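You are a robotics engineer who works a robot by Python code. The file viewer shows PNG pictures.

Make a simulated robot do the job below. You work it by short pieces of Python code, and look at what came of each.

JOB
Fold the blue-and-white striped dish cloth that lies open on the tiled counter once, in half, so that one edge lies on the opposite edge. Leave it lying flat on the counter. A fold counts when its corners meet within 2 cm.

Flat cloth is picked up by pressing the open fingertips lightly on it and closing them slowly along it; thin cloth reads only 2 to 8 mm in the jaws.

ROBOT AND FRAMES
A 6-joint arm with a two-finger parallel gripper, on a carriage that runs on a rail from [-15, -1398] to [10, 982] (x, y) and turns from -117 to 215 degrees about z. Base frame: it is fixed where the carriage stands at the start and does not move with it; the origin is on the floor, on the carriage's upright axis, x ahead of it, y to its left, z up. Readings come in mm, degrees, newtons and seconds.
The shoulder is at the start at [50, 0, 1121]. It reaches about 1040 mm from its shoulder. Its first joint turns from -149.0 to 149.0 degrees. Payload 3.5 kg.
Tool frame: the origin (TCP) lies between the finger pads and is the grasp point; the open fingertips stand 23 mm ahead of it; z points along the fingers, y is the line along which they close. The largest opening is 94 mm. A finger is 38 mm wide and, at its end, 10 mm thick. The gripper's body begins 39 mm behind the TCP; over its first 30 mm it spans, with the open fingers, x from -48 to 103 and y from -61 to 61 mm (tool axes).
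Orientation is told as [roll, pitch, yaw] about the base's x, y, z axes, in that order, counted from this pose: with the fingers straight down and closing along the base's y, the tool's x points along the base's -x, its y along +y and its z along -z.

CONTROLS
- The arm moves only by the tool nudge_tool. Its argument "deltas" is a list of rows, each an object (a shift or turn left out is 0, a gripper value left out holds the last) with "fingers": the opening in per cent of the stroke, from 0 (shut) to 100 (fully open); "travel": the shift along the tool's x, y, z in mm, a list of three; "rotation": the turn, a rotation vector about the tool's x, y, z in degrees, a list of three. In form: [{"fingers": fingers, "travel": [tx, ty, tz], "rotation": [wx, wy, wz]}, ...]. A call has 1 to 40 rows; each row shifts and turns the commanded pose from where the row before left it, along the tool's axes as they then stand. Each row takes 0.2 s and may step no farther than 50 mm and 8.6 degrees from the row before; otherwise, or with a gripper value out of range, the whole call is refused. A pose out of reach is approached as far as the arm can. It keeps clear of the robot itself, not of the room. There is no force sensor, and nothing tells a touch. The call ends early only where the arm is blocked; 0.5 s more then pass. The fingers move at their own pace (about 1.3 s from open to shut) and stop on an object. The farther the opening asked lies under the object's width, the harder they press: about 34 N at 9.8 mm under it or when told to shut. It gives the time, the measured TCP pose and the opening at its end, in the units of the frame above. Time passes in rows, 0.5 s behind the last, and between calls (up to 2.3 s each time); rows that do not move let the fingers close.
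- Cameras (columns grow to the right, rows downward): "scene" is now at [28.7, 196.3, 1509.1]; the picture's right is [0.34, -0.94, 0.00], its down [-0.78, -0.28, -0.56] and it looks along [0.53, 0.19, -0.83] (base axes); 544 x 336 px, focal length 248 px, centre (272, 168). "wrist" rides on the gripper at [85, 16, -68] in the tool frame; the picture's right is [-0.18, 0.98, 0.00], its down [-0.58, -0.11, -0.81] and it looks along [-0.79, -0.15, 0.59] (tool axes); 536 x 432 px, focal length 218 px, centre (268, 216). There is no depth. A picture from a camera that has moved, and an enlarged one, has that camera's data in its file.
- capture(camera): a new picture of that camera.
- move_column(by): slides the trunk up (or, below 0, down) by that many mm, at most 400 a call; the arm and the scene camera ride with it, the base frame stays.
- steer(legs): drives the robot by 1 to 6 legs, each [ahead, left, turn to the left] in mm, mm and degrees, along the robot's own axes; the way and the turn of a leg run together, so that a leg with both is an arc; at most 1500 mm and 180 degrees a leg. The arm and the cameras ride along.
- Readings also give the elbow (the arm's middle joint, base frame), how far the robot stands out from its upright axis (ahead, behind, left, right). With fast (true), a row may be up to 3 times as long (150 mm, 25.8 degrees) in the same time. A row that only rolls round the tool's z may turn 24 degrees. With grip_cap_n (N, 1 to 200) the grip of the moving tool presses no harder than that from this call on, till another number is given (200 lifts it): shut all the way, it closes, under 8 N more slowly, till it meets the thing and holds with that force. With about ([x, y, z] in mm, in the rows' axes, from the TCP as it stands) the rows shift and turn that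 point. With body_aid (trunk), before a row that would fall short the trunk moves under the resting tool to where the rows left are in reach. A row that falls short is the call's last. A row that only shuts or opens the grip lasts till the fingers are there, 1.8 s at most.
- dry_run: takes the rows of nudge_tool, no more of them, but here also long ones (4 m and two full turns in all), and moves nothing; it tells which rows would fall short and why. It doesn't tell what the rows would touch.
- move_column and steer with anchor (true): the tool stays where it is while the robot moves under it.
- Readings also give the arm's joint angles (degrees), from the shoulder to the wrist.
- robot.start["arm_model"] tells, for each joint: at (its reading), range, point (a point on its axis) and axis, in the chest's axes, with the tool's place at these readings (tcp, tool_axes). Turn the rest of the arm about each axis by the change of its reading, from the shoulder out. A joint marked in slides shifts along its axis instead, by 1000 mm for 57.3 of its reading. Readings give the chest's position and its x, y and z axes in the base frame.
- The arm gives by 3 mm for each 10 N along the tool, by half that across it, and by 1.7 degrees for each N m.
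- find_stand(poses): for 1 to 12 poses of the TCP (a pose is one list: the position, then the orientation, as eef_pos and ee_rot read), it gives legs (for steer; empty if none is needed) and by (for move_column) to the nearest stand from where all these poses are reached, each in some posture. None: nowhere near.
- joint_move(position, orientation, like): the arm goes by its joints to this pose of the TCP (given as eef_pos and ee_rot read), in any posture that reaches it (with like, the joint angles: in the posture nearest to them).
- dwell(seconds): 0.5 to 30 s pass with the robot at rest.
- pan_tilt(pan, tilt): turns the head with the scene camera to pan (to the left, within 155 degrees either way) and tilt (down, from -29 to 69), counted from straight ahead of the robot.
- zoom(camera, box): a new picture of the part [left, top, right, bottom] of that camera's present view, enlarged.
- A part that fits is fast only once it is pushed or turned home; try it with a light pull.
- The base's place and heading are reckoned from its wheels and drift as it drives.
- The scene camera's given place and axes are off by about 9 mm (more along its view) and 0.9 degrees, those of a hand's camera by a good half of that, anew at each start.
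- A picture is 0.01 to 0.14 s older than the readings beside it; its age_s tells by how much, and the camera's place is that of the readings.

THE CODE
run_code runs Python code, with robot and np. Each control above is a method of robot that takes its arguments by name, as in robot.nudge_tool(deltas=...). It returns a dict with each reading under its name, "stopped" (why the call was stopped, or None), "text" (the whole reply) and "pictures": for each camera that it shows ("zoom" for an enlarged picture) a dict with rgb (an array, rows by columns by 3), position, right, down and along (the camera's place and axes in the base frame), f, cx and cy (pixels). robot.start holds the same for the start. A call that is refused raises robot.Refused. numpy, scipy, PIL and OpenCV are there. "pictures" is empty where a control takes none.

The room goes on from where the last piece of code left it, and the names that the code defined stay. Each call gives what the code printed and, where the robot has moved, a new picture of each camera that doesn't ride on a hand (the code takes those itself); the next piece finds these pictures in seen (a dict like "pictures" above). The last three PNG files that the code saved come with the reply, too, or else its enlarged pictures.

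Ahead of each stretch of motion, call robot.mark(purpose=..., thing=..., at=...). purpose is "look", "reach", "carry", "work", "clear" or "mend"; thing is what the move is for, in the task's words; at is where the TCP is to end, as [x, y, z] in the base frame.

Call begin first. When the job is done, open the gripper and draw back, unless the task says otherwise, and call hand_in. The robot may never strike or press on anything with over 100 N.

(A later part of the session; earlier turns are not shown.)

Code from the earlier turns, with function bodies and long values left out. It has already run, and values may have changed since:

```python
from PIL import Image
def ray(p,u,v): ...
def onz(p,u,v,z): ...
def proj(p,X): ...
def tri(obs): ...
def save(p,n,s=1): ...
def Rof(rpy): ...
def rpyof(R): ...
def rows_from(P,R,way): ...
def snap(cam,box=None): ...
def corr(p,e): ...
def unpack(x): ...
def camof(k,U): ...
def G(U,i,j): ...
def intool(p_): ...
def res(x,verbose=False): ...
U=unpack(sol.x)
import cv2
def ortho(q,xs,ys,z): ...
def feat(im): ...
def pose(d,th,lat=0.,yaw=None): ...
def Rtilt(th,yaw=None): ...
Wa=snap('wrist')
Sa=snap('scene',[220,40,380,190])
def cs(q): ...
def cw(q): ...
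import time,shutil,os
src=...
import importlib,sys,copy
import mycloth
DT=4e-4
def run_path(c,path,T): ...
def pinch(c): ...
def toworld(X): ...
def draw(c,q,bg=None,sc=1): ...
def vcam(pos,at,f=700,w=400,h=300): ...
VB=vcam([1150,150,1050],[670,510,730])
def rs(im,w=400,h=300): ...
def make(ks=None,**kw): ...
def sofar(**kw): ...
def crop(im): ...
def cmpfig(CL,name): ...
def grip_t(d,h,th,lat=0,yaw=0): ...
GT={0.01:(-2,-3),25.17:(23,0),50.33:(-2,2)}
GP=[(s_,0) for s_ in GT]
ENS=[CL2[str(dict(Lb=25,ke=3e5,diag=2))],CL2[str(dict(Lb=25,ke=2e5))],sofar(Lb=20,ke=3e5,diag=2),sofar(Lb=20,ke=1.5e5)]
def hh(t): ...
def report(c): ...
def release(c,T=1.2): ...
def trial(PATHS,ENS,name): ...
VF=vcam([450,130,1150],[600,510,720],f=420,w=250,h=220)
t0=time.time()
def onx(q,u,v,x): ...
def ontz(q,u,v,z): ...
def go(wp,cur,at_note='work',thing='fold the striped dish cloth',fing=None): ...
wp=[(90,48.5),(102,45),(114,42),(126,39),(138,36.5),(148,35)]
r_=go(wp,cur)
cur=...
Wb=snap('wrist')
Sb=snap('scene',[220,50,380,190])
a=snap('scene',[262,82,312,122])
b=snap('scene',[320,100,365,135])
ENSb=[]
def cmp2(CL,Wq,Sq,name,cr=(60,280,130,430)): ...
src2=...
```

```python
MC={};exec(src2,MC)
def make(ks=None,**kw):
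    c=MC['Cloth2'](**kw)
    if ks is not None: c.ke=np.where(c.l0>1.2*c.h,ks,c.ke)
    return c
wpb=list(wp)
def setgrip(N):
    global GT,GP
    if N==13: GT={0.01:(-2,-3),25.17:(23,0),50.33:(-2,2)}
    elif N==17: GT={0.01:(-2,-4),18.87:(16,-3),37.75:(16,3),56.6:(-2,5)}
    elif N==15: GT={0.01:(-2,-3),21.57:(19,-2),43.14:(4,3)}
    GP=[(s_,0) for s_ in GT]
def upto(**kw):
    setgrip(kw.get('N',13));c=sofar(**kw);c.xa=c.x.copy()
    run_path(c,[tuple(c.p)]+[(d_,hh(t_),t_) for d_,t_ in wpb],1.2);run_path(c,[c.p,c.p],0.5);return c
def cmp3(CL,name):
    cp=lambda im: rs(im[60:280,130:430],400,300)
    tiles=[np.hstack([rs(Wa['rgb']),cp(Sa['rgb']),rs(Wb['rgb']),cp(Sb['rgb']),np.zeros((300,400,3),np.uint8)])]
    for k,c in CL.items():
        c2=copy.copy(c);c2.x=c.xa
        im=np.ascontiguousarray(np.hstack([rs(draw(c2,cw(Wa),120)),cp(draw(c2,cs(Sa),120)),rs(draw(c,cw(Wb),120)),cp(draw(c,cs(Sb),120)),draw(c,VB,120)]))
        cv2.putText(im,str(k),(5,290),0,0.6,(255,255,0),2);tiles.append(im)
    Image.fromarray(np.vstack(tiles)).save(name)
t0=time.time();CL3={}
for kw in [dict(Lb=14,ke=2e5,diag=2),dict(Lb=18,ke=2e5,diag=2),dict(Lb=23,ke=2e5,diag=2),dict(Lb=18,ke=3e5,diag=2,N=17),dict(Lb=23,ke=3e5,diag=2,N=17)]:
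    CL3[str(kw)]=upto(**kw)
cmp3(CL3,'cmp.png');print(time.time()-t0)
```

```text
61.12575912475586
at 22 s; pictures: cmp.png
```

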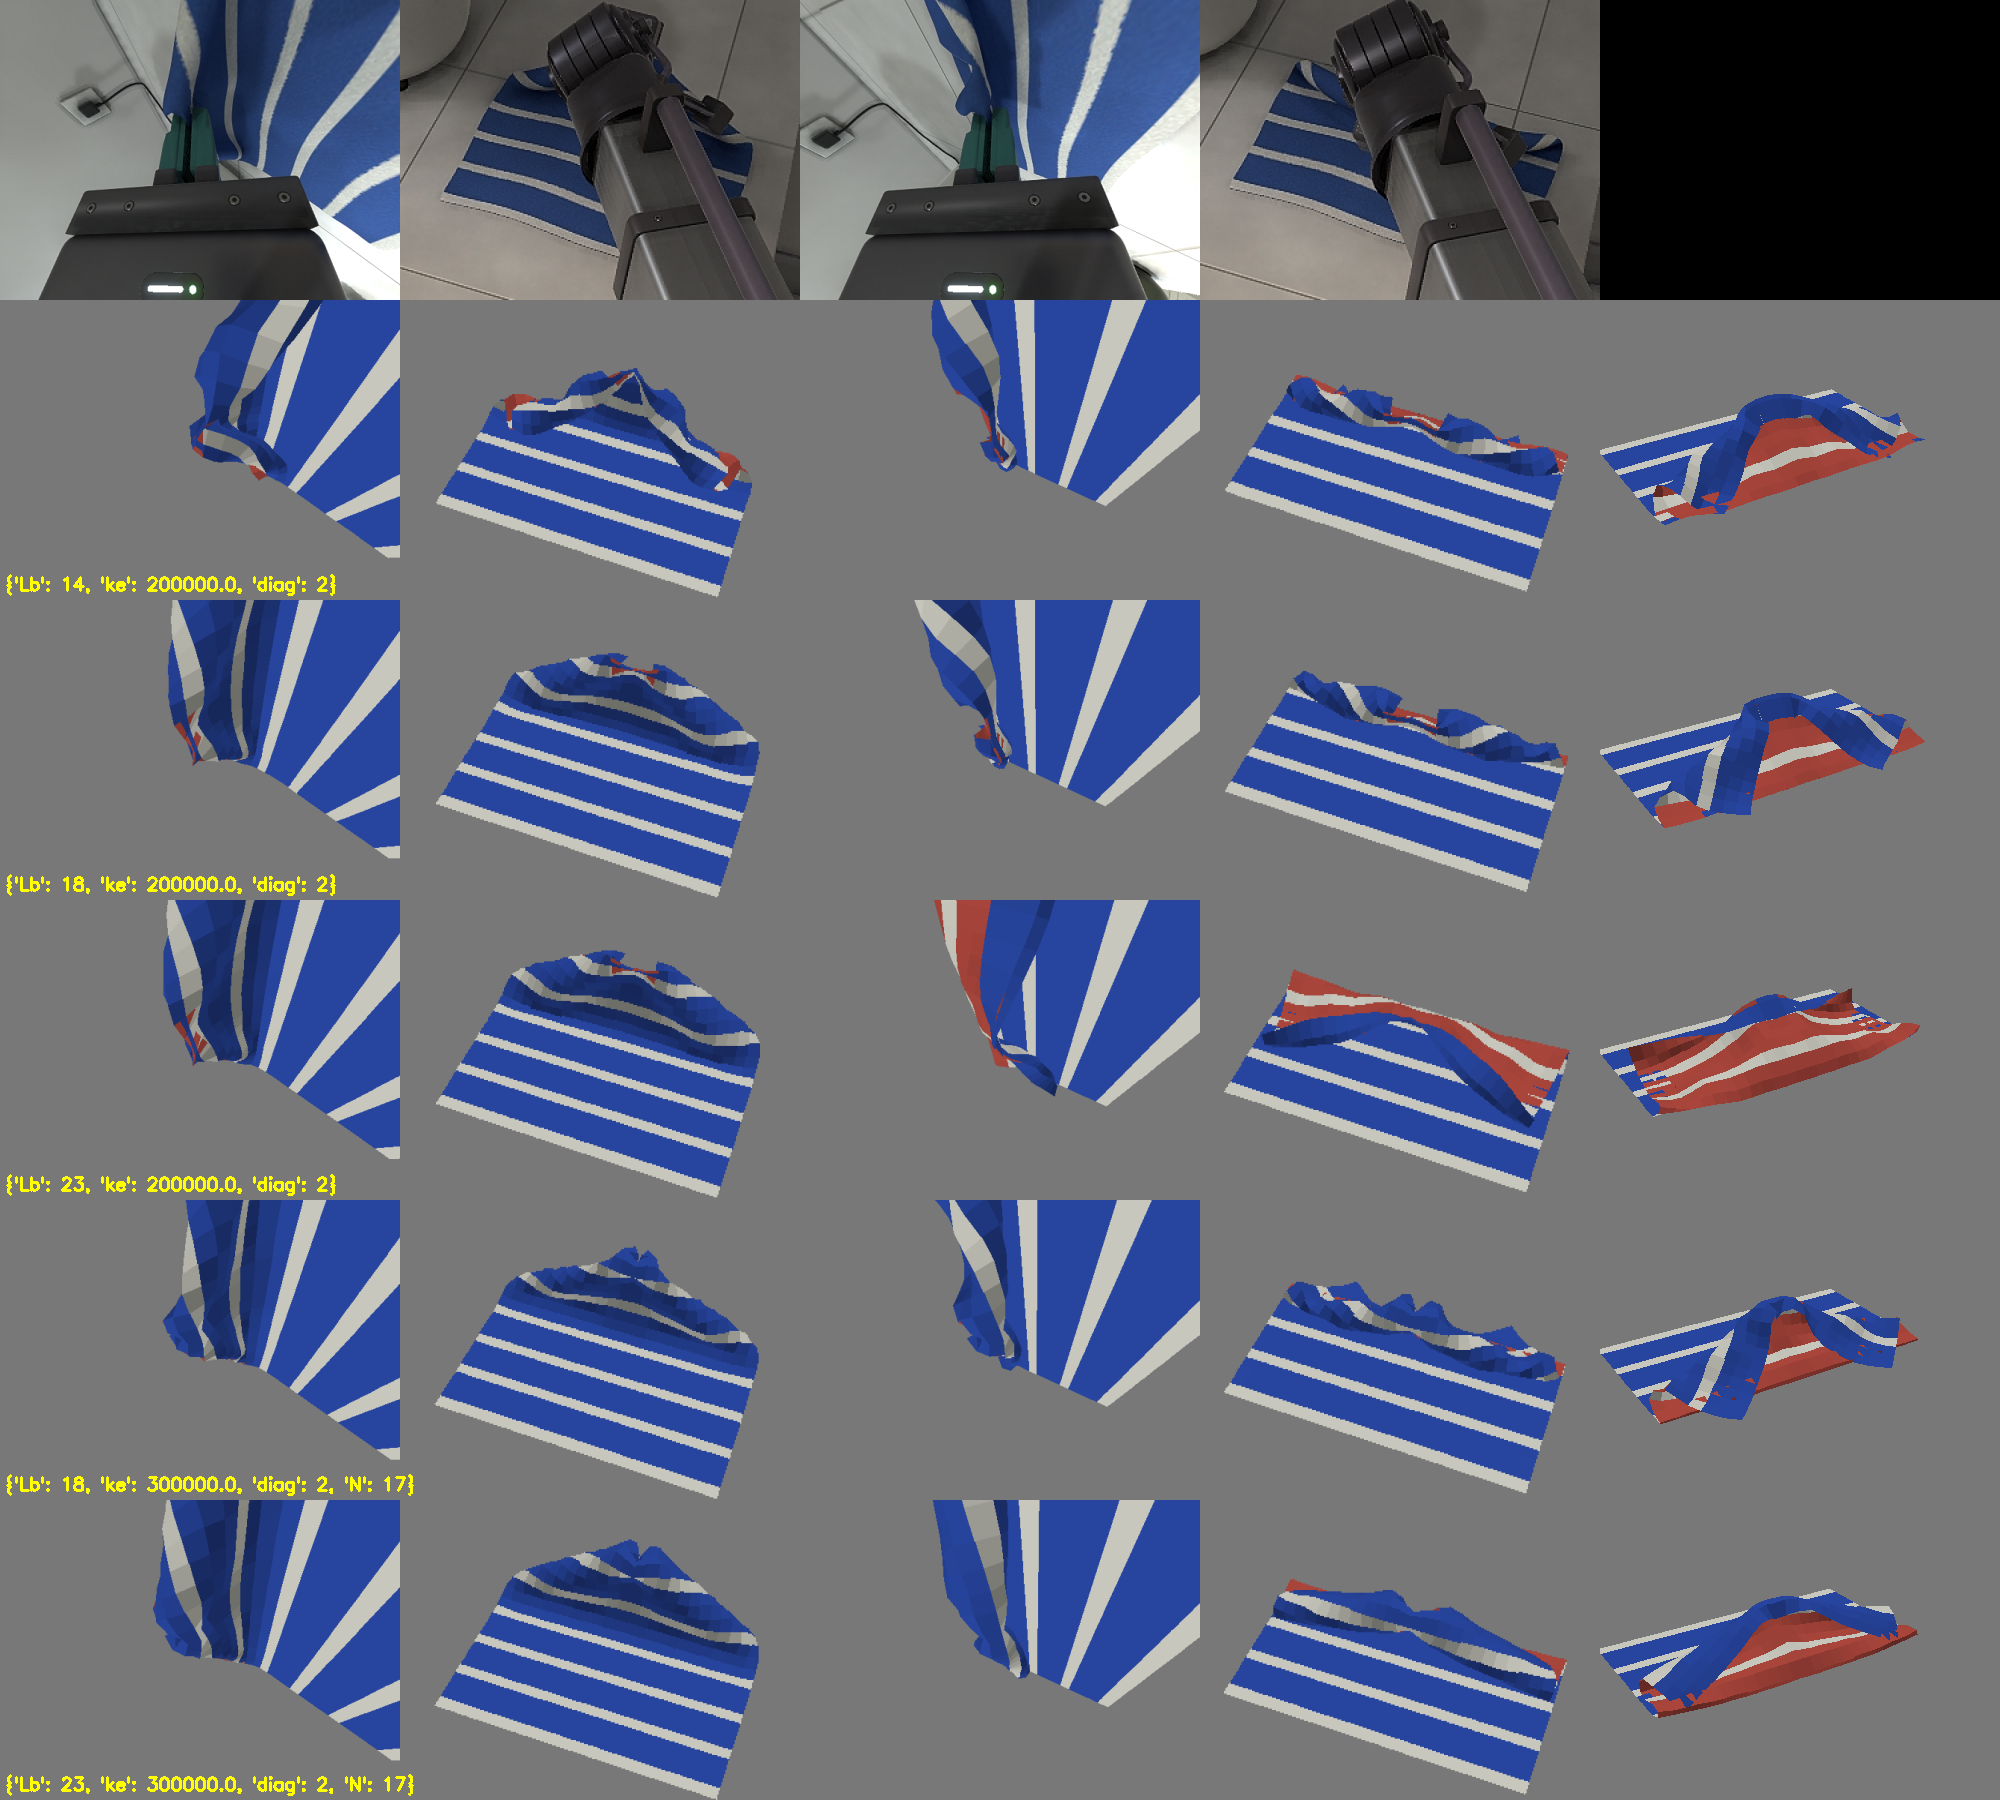

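```python
t0=time.time();CL4={}
for kw in [dict(Lb=22,ke=5e5,ks=1e4,mu=.3,diag=2),dict(Lb=28,ke=5e5,ks=1e4,mu=.3,diag=2),dict(Lb=22,ke=4e4,mu=.3,diag=2),dict(Lb=28,ke=4e4,mu=.3,diag=2),dict(Lb=25,ke=5e5,ks=2e4,mu=.3,diag=2,N=17)]:
    CL4[str(kw)]=upto(**kw)
cmp3(CL4,'cmp.png');print(time.time()-t0)
for k,c in CL4.items(): print(k,toworld(c.xp)[c.N-1].round(0),toworld(c.xp)[-1].round(0))
```

```text
54.07784080505371
{'Lb': 22, 'ke': 500000.0, 'ks': 10000.0, 'mu': 0.3, 'diag': 2} [807. 648. 700.] [506. 673. 700.]
{'Lb': 28, 'ke': 500000.0, 'ks': 10000.0, 'mu': 0.3, 'diag': 2} [807. 647. 700.] [506. 673. 700.]
{'Lb': 22, 'ke': 40000.0, 'mu': 0.3, 'diag': 2} [809. 652. 700.] [507. 673. 700.]
{'Lb': 28, 'ke': 40000.0, 'mu': 0.3, 'diag': 2} [809. 652. 700.] [507. 673. 700.]
{'Lb': 25, 'ke': 500000.0, 'ks': 20000.0, 'mu': 0.3, 'diag': 2, 'N': 17} [808. 648. 700.] [506. 673. 700.]
at 22 s; pictures: cmp.png
```

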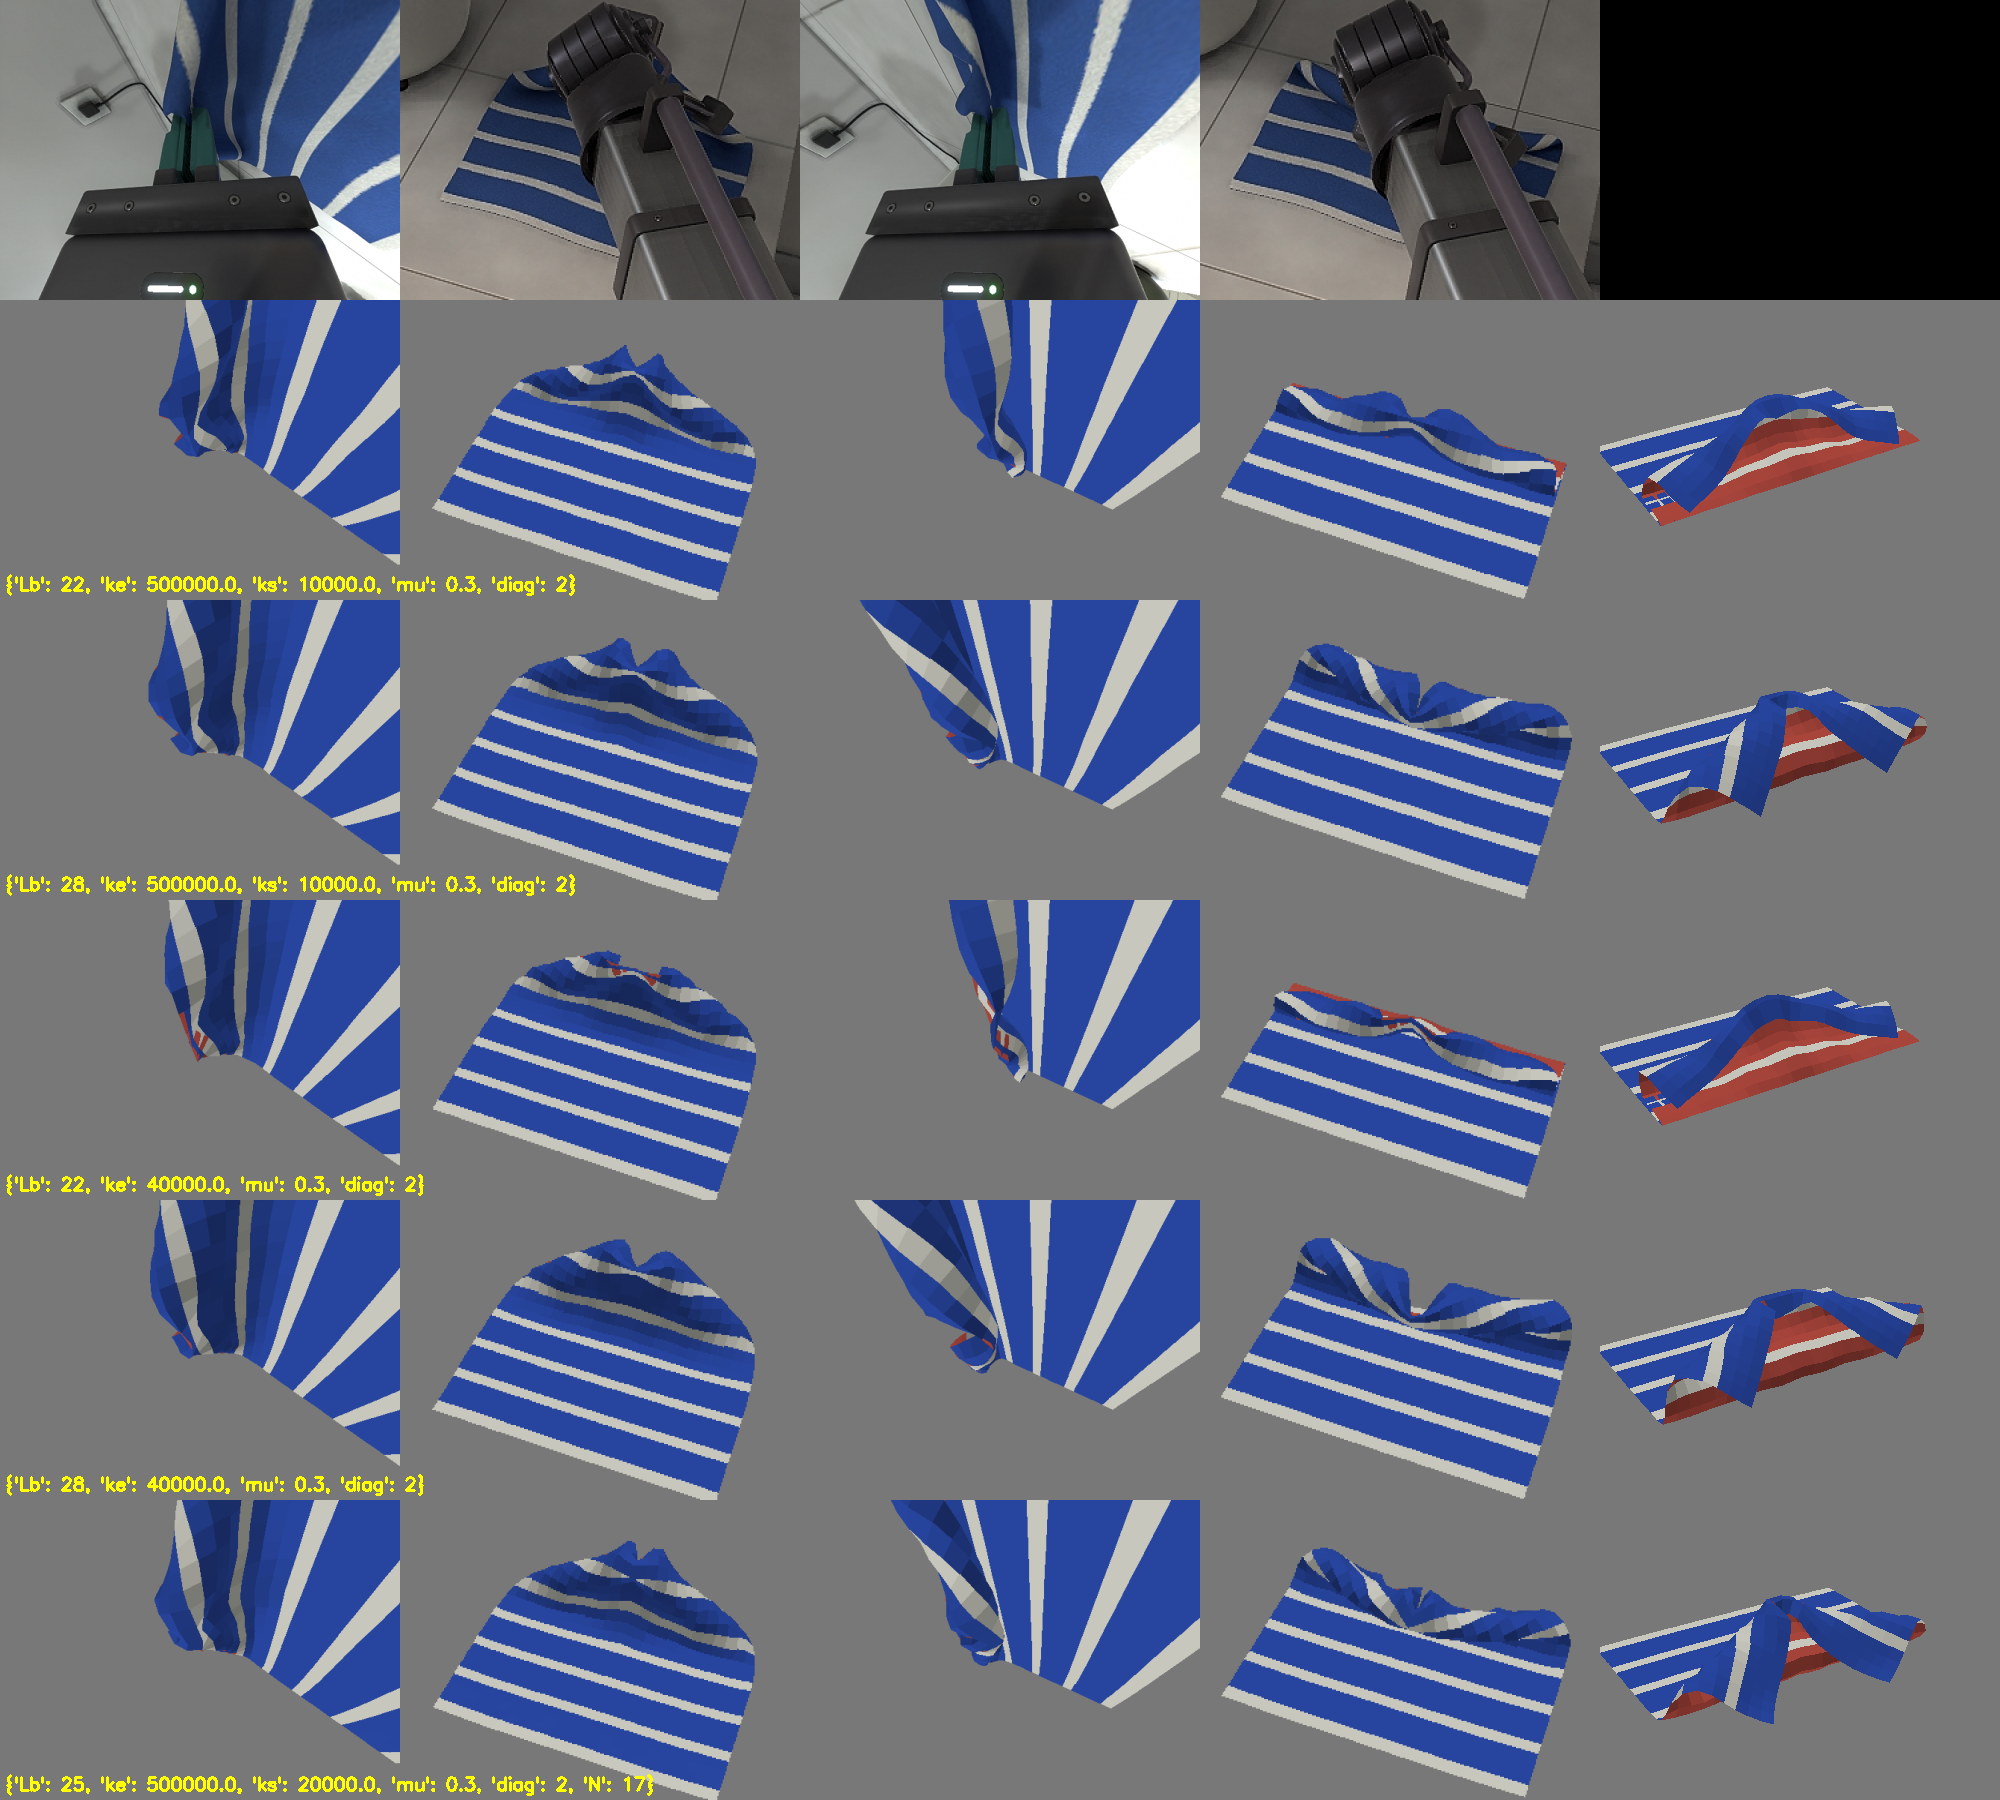

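```python
t0=time.time()
def trial(PATHS,ENS,name):
    rowsI=[]
    for n,(pa,T) in PATHS.items():
        ims=[]
        for c0 in ENS:
            setgrip(c0.N)
            c=copy.deepcopy(c0);run_path(c,[tuple(c.p)]+pa,T);run_path(c,[c.p,c.p],0.3);a=draw(c,VF,120);release(c,1.0);b=draw(c,VF,120)
            print(n,report(c));ims+=[a,b]
        im=np.ascontiguousarray(np.hstack(ims));cv2.putText(im,n,(5,20),0,0.6,(255,255,0),2);rowsI.append(im)
    Image.fromarray(np.vstack(rowsI)).save(name)
E3=list(CL3.values());E3=[E3[0],E3[1],E3[3]]+[list(CL4.values())[4]]
PATHS={'low':([(175,35,30),(200,25,24)],0.7),'up':([(175,45,35),(200,45,35)],0.7),'over':([(190,30,26),(245,22,20),(200,22,20)],1.5),'vert':([(175,25,23),(200,10,0)],0.9)}
trial(PATHS,E3,'cmp.png');print(time.time()-t0)
```

```text
low R [100.   0.] L [100.  -0.] near -290 top 6
low R [101.   0.] L [101.  -0.] near -290 top 8
low R [139.  13.] L [139. -13.] near -291 top 30
low R [100.  26.] L [100. -26.] near -297 top 43
up R [114.  18.] L [114. -18.] near -290 top 37
up R [101.   0.] L [101.  -0.] near -290 top 8
up R [139.  32.] L [139. -32.] near -291 top 31
up R [103.  28.] L [103. -28.] near -297 top 40
over R [110.   0.] L [110.  -0.] near -308 top 17
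over R [113.   1.] L [113.  -1.] near -311 top 19
over R [101.   0.] L [101.  -0.] near -292 top 20
over R [82. 27.] L [ 82. -27.] near -297 top 41
vert R [103.   0.] L [103.  -0.] near -289 top 10
vert R [101.   0.] L [101.  -0.] near -290 top 8
vert R [106.  -0.] L [106.   0.] near -291 top 18
vert R [13.  0.] L [13. -0.] near -297 top 20
109.17373824119568
at 22 s; pictures: cmp.png
```

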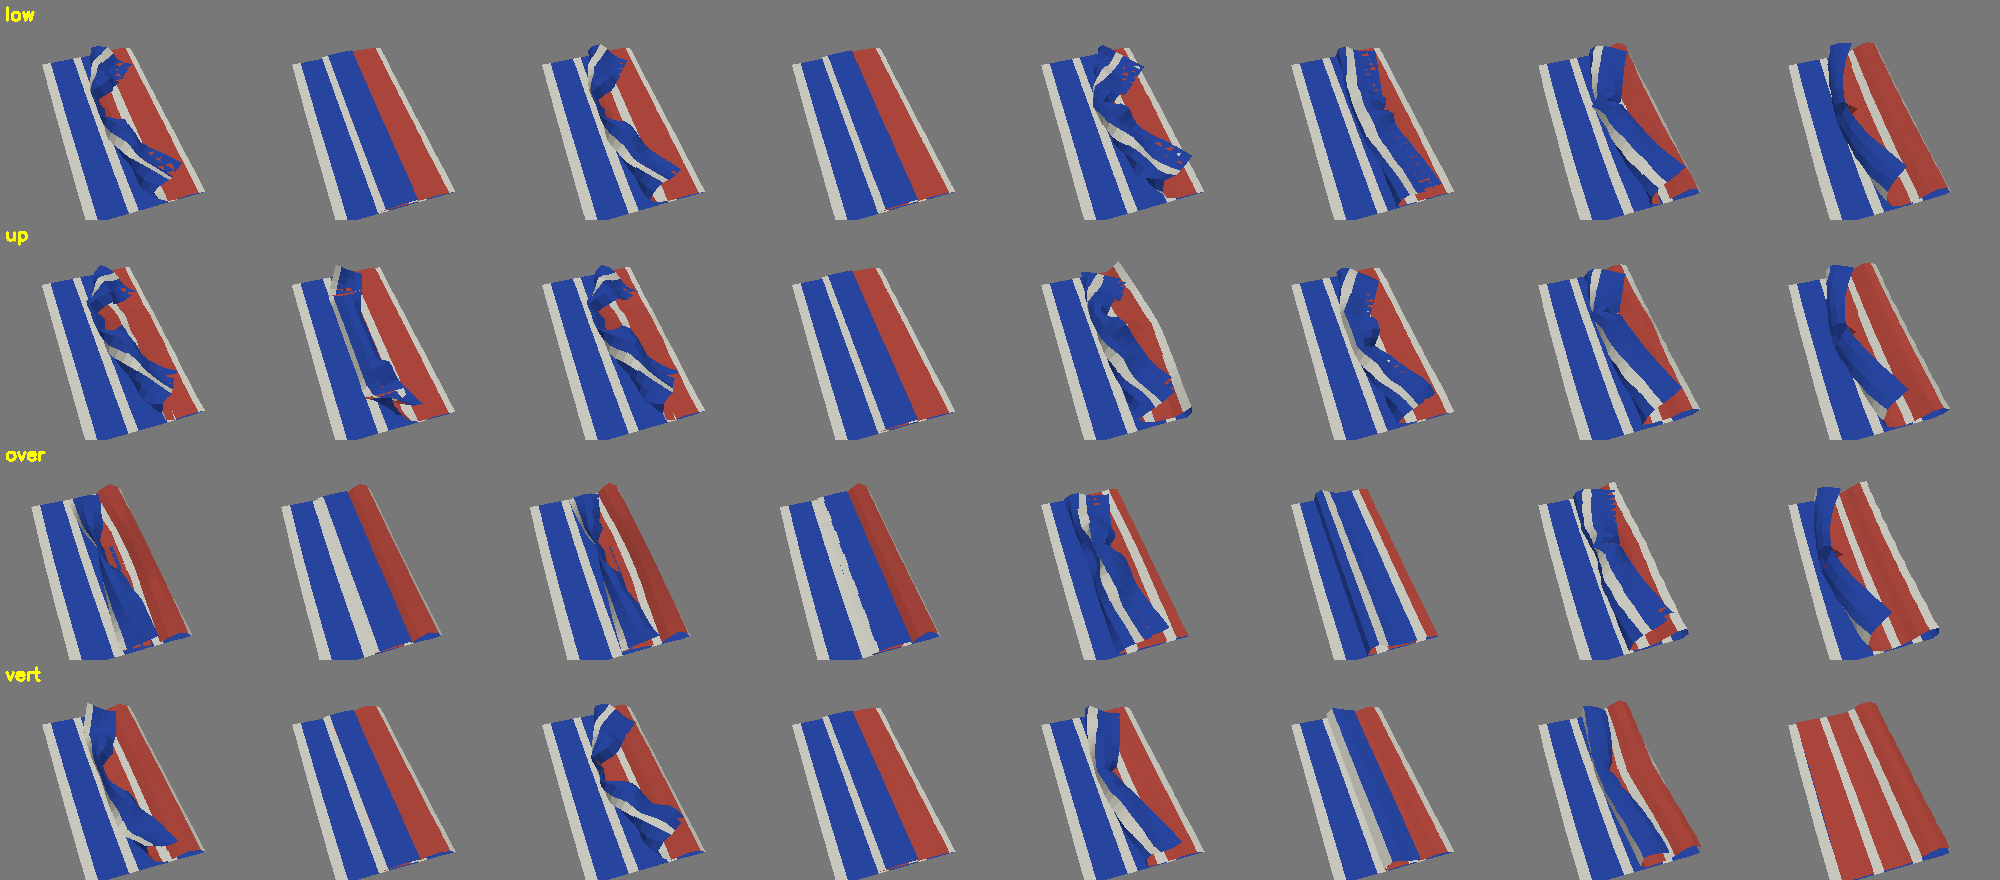

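```python
a=snap('wrist',[150,0,290,110]); save(a,'a.png',2)
b=snap('wrist',[190,90,300,190]); save(b,'b.png',2)
# flat cloth from the first views, seen from above
xs=np.arange(460,830,.5);ys=np.arange(330,700,.5)
o1=ortho(camof('Z1b',U),xs,ys,700);o2=ortho(camof('W2',U),xs,ys,700)
Image.fromarray(np.hstack([o1,o2])).save('c.png')
```

```text
at 22 s; pictures: a.png, b.png, c.png
```

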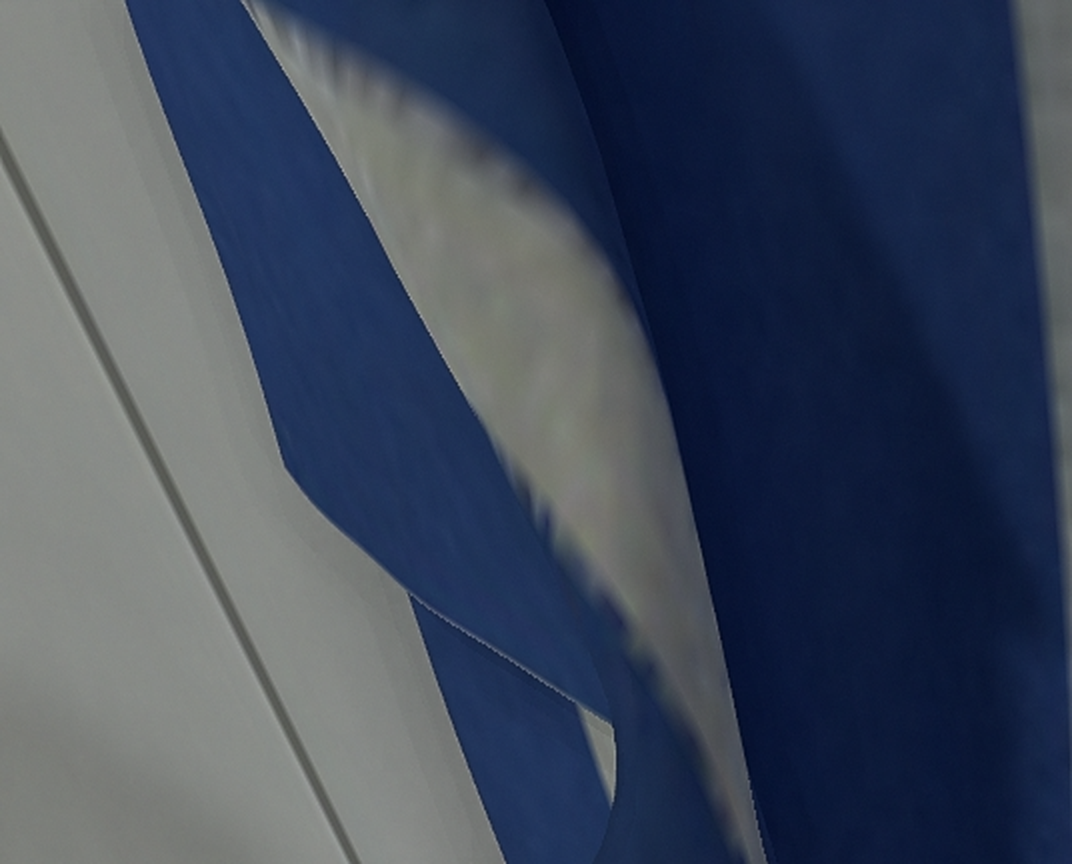

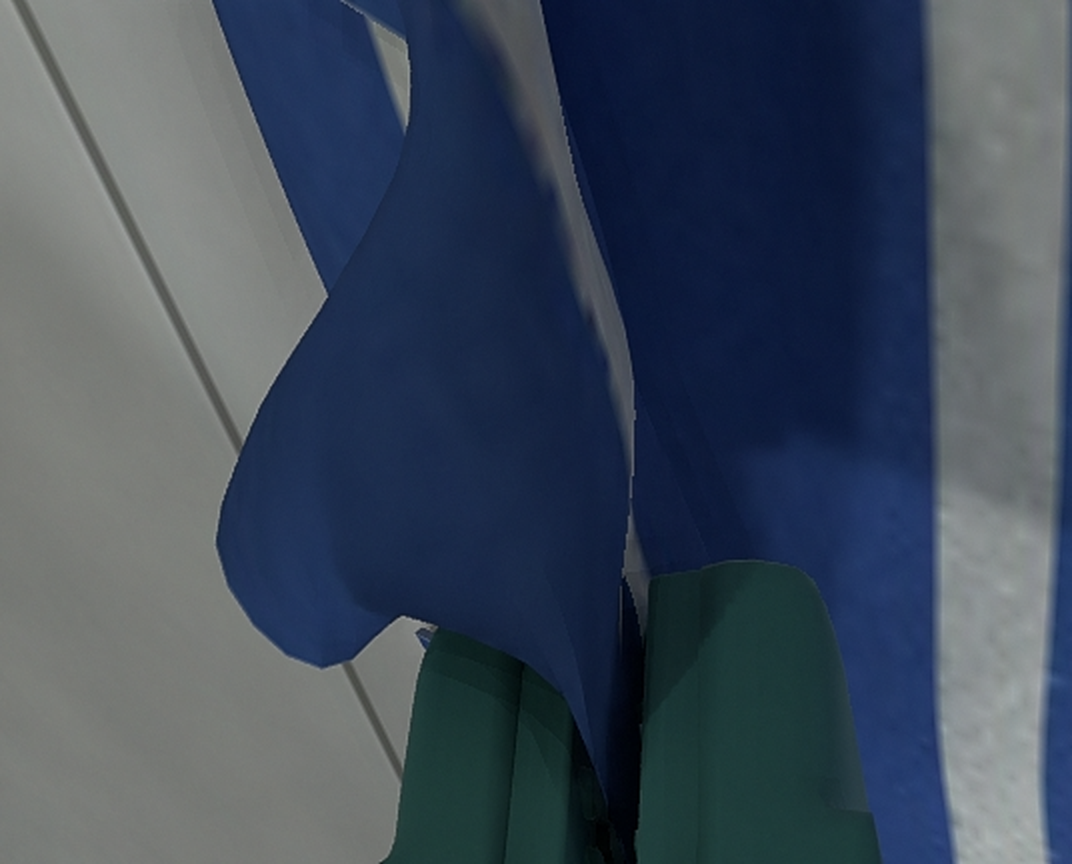

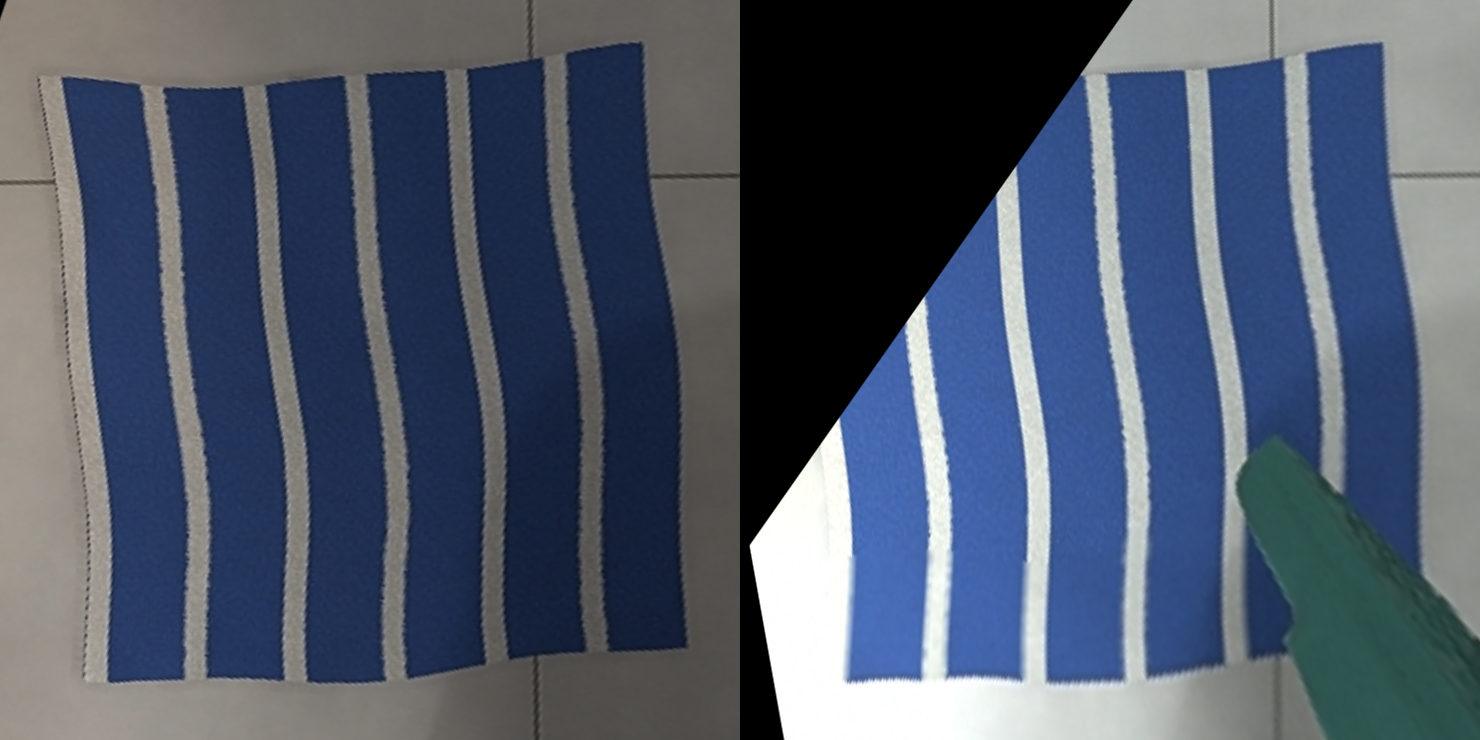

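```python
q=cw(a)
print('cam',q['position'])
for zz in (700,710,720,730): print(zz,'corner',onz(q,285/2,467/2,zz).round(0),'side edge top',onz(q,126/2,0,zz).round(0),'fold',onz(q,460/2,740/2,zz).round(0))
for k,c in list(CL3.items())+list(CL4.items()): print(k,toworld(c.x)[0].round(0))
```

```text
cam [545.3864062  431.40701001 807.8320376 ]
700 corner [705. 469. 700.] side edge top [698. 438. 700.] fold [696. 492. 700.]
710 corner [690. 465. 710.] side edge top [684. 437. 710.] fold [682. 487. 710.]
720 corner [675. 462. 720.] side edge top [670. 437. 720.] fold [668. 481. 720.]
730 corner [660. 458. 730.] side edge top [656. 436. 730.] fold [654. 475. 730.]
{'Lb': 14, 'ke': 200000.0, 'diag': 2} [684. 413. 703.]
{'Lb': 18, 'ke': 200000.0, 'diag': 2} [697. 433. 700.]
{'Lb': 23, 'ke': 200000.0, 'diag': 2} [558. 381. 726.]
{'Lb': 18, 'ke': 300000.0, 'diag': 2, 'N': 17} [699. 422. 700.]
{'Lb': 23, 'ke': 300000.0, 'diag': 2, 'N': 17} [660. 386. 701.]
{'Lb': 22, 'ke': 500000.0, 'ks': 10000.0, 'mu': 0.3, 'diag': 2} [665. 389. 704.]
{'Lb': 28, 'ke': 500000.0, 'ks': 10000.0, 'mu': 0.3, 'diag': 2} [709. 436. 704.]
{'Lb': 22, 'ke': 40000.0, 'mu': 0.3, 'diag': 2} [654. 383. 705.]
{'Lb': 28, 'ke': 40000.0, 'mu': 0.3, 'diag': 2} [711. 426. 718.]
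{'Lb': 25, 'ke': 500000.0, 'ks': 20000.0, 'mu': 0.3, 'diag': 2, 'N': 17} [722. 441. 700.]
at 22 s; pictures: none, as the robot has not moved
```

```python
def setgrip(N):
    global GT,GP
    if N==13: GT={0.01:(-2,-3),25.17:(23,0),50.33:(-2,2)}
    elif N==17: GT={18.87:(14,-2),37.75:(14,2)}
    elif N==21: GT={15.1:(5,-2),30.2:(20,0),45.3:(5,2)}
    elif N==19: GT={16.78:(6,-2),33.56:(22,0),50.33:(5,2)}
    GP=[(s_,0) for s_ in GT]
t0=time.time();CL5={}
for kw in [dict(Lb=12,ke=1e6,diag=2,N=21),dict(Lb=16,ke=1e6,diag=2,N=21),dict(Lb=20,ke=1e6,diag=2,N=21),dict(Lb=16,ke=1e6,diag=0,N=21),dict(Lb=20,ke=1e6,diag=2,N=21,mu=0.25)]:
    CL5[str(kw)]=upto(**kw)
cmp3(CL5,'cmp.png');print(time.time()-t0)
for k,c in CL5.items(): print(k,toworld(c.xp)[c.N-1].round(0),toworld(c.x)[[0,c.N-1]].round(0).tolist())
```

```text
121.48259902000427
{'Lb': 12, 'ke': 1000000.0, 'diag': 2, 'N': 21} [811. 650. 700.] [[694.0, 410.0, 700.0], [707.0, 608.0, 700.0]]
{'Lb': 16, 'ke': 1000000.0, 'diag': 2, 'N': 21} [810. 651. 700.] [[726.0, 458.0, 700.0], [732.0, 556.0, 700.0]]
{'Lb': 20, 'ke': 1000000.0, 'diag': 2, 'N': 21} [810. 651. 700.] [[722.0, 456.0, 700.0], [729.0, 559.0, 700.0]]
{'Lb': 16, 'ke': 1000000.0, 'diag': 0, 'N': 21} [810. 650. 700.] [[662.0, 384.0, 701.0], [730.0, 552.0, 700.0]]
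{'Lb': 20, 'ke': 1000000.0, 'diag': 2, 'N': 21, 'mu': 0.25} [815. 649. 700.] [[719.0, 445.0, 700.0], [728.0, 570.0, 700.0]]
at 22 s; pictures: cmp.png
```

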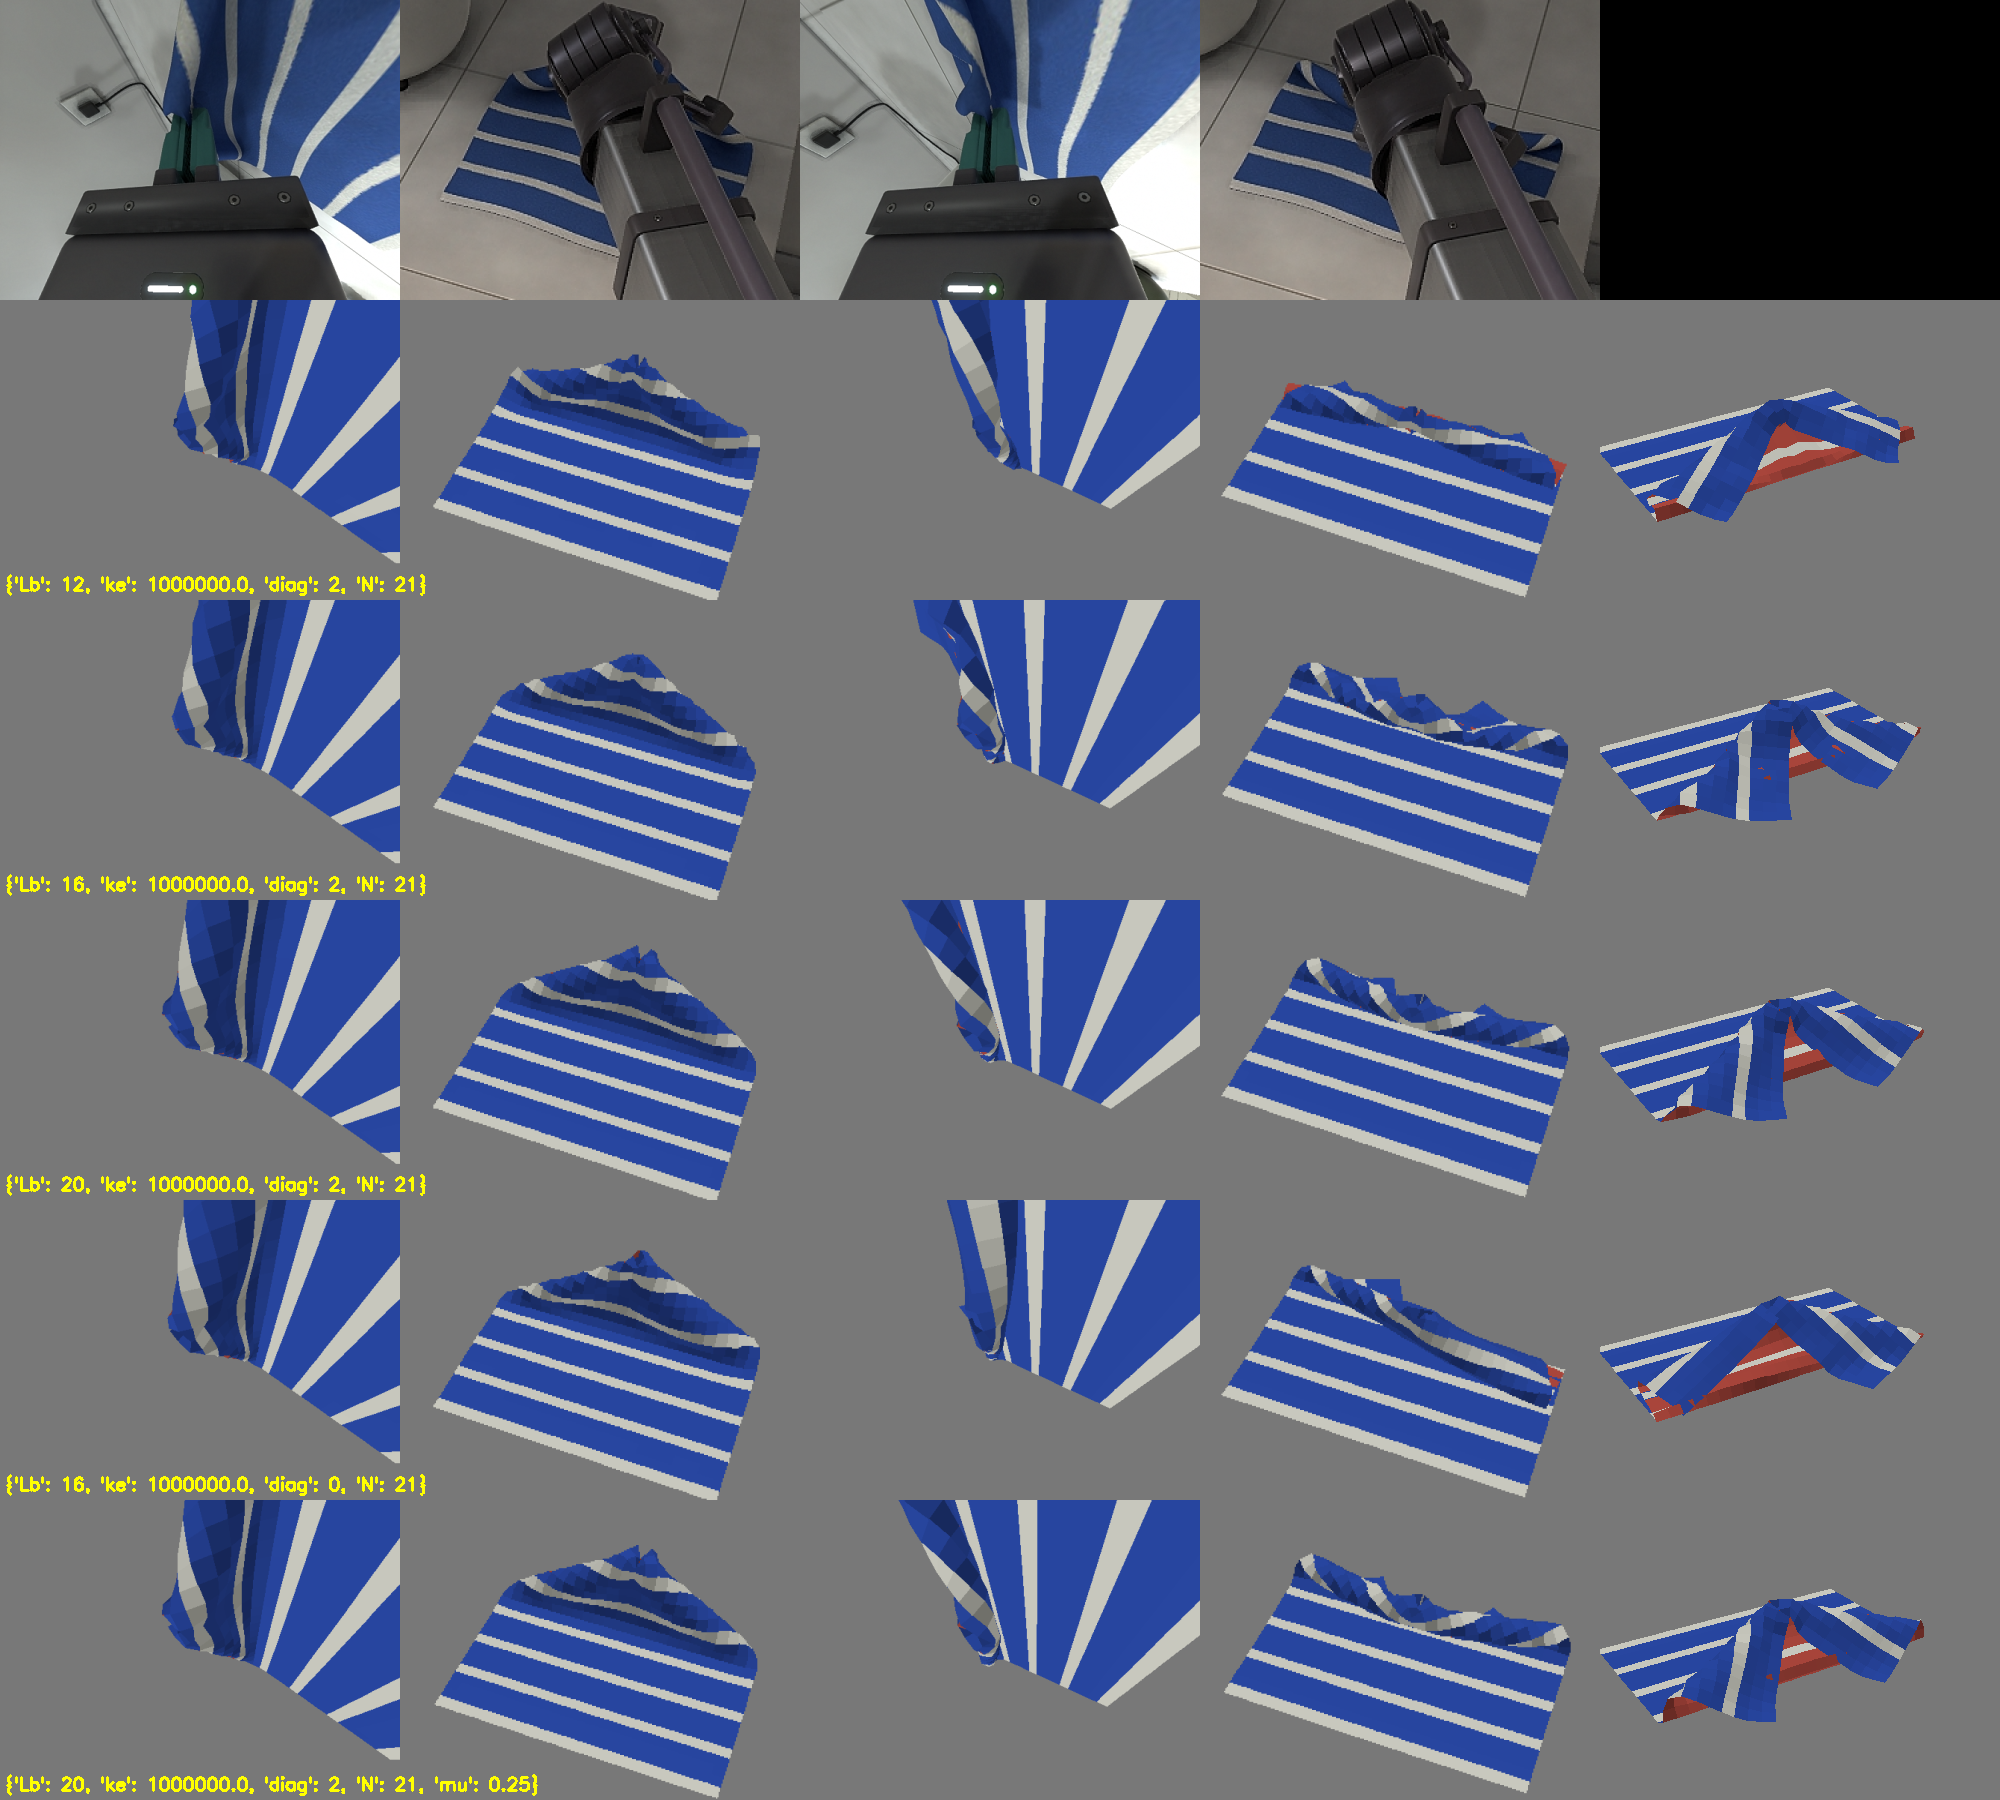

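```python
M16,M20=list(CL5.values())[1],list(CL5.values())[2]
def carry(c,idx,pts,T):
    W=np.zeros((1,c.n));W[0,idx]=1;pts=np.vstack([c.x[idx],pts]);n=int(T/DT)
    L=np.r_[0,np.cumsum(np.linalg.norm(np.diff(pts,axis=0),axis=1))]
    for k in range(n+int(0.2/DT)):
        if k%5==0:
            s=min(1,(k+1)/n)*L[-1];tg=np.array([[np.interp(s,L,pts[:,j]) for j in range(3)]])
        c.step(DT,W,tg)
def corner_move(c,side,hgt=60,over=0,T=2.0):
    N=c.N;i,j=(0,N*(N-1)) if side=='R' else (N-1,N*N-1)
    A=c.x[i].copy();B=c.x[j]+[0,0,6];u=(B-A);u[2]=0;u/=np.linalg.norm(u);B=B+u*over
    carry(c,i,[A+(B-A)*0.3+[0,0,hgt],A+(B-A)*0.7+[0,0,hgt*0.8],B],T);release(c,0.5)
VT=vcam([520,512,1300],[630,512,700],f=400,w=250,h=220)
def strip(c,seq):
    ims=[]
    for f in seq:
        f(c);ims.append(draw(c,VF,120));print('   ',report(c),toworld(c.x)[[0,c.N-1]].round(0).tolist())
    ims.append(draw(c,VT,120));return np.hstack(ims)
def mid(pa,T):
    def f(c):
        setgrip(c.N)
        if pa: run_path(c,[tuple(c.p)]+pa,T)
        release(c,0.7)
    return f
t0=time.time();out=[]
for name,f0 in [('finish',mid([(175,35,30),(205,20,20)],0.6)),('now',mid([(148,20,20)],0.3))]:
    row=[]
    for M in (M16,M20):
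        print(name);row.append(strip(copy.deepcopy(M),[f0,lambda c:corner_move(c,'R'),lambda c:corner_move(c,'L')]))
    out.append(np.hstack(row))
Image.fromarray(np.vstack(out)).save('cmp.png');print(time.time()-t0)
```

```text
finish
    R [167.  50.] L [167. -51.] near -295 top 39 [[662.0, 411.0, 700.0], [676.0, 611.0, 700.0]]
    R [2. 0.] L [ 116. -114.] near -295 top 20 [[494.0, 372.0, 703.0], [621.0, 552.0, 707.0]]
    R [ 3. -0.] L [ 2. -0.] near -295 top 9 [[495.0, 371.0, 703.0], [515.0, 672.0, 703.0]]
finish
    R [5. 0.] L [5. 0.] near -295 top 17 [[496.0, 371.0, 703.0], [517.0, 673.0, 703.0]]
    R [-4. -8.] L [-21.  -9.] near -295 top 17 [[487.0, 364.0, 703.0], [490.0, 666.0, 700.0]]
    R [-27.   2.] L [-23.   2.] near -295 top 17 [[464.0, 376.0, 700.0], [489.0, 677.0, 700.0]]
now
    R [230. 100.] L [ 230. -101.] near -295 top 39 [[728.0, 455.0, 700.0], [735.0, 556.0, 700.0]]
    R [ 1. -0.] L [ 118. -116.] near -295 top 19 [[493.0, 371.0, 703.0], [622.0, 550.0, 707.0]]
    R [ 3. -0.] L [ 2. -1.] near -295 top 8 [[494.0, 371.0, 703.0], [515.0, 672.0, 703.0]]
now
    R [162.   0.] L [152.   1.] near -295 top 24 [[653.0, 361.0, 713.0], [664.0, 664.0, 710.0]]
    R [2. 3.] L [ 57. -45.] near -295 top 21 [[494.0, 374.0, 703.0], [565.0, 625.0, 703.0]]
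    R [ 3. -0.] L [ 2. -0.] near -295 top 17 [[494.0, 371.0, 703.0], [514.0, 673.0, 703.0]]
147.66863346099854
at 22 s; pictures: cmp.png
```

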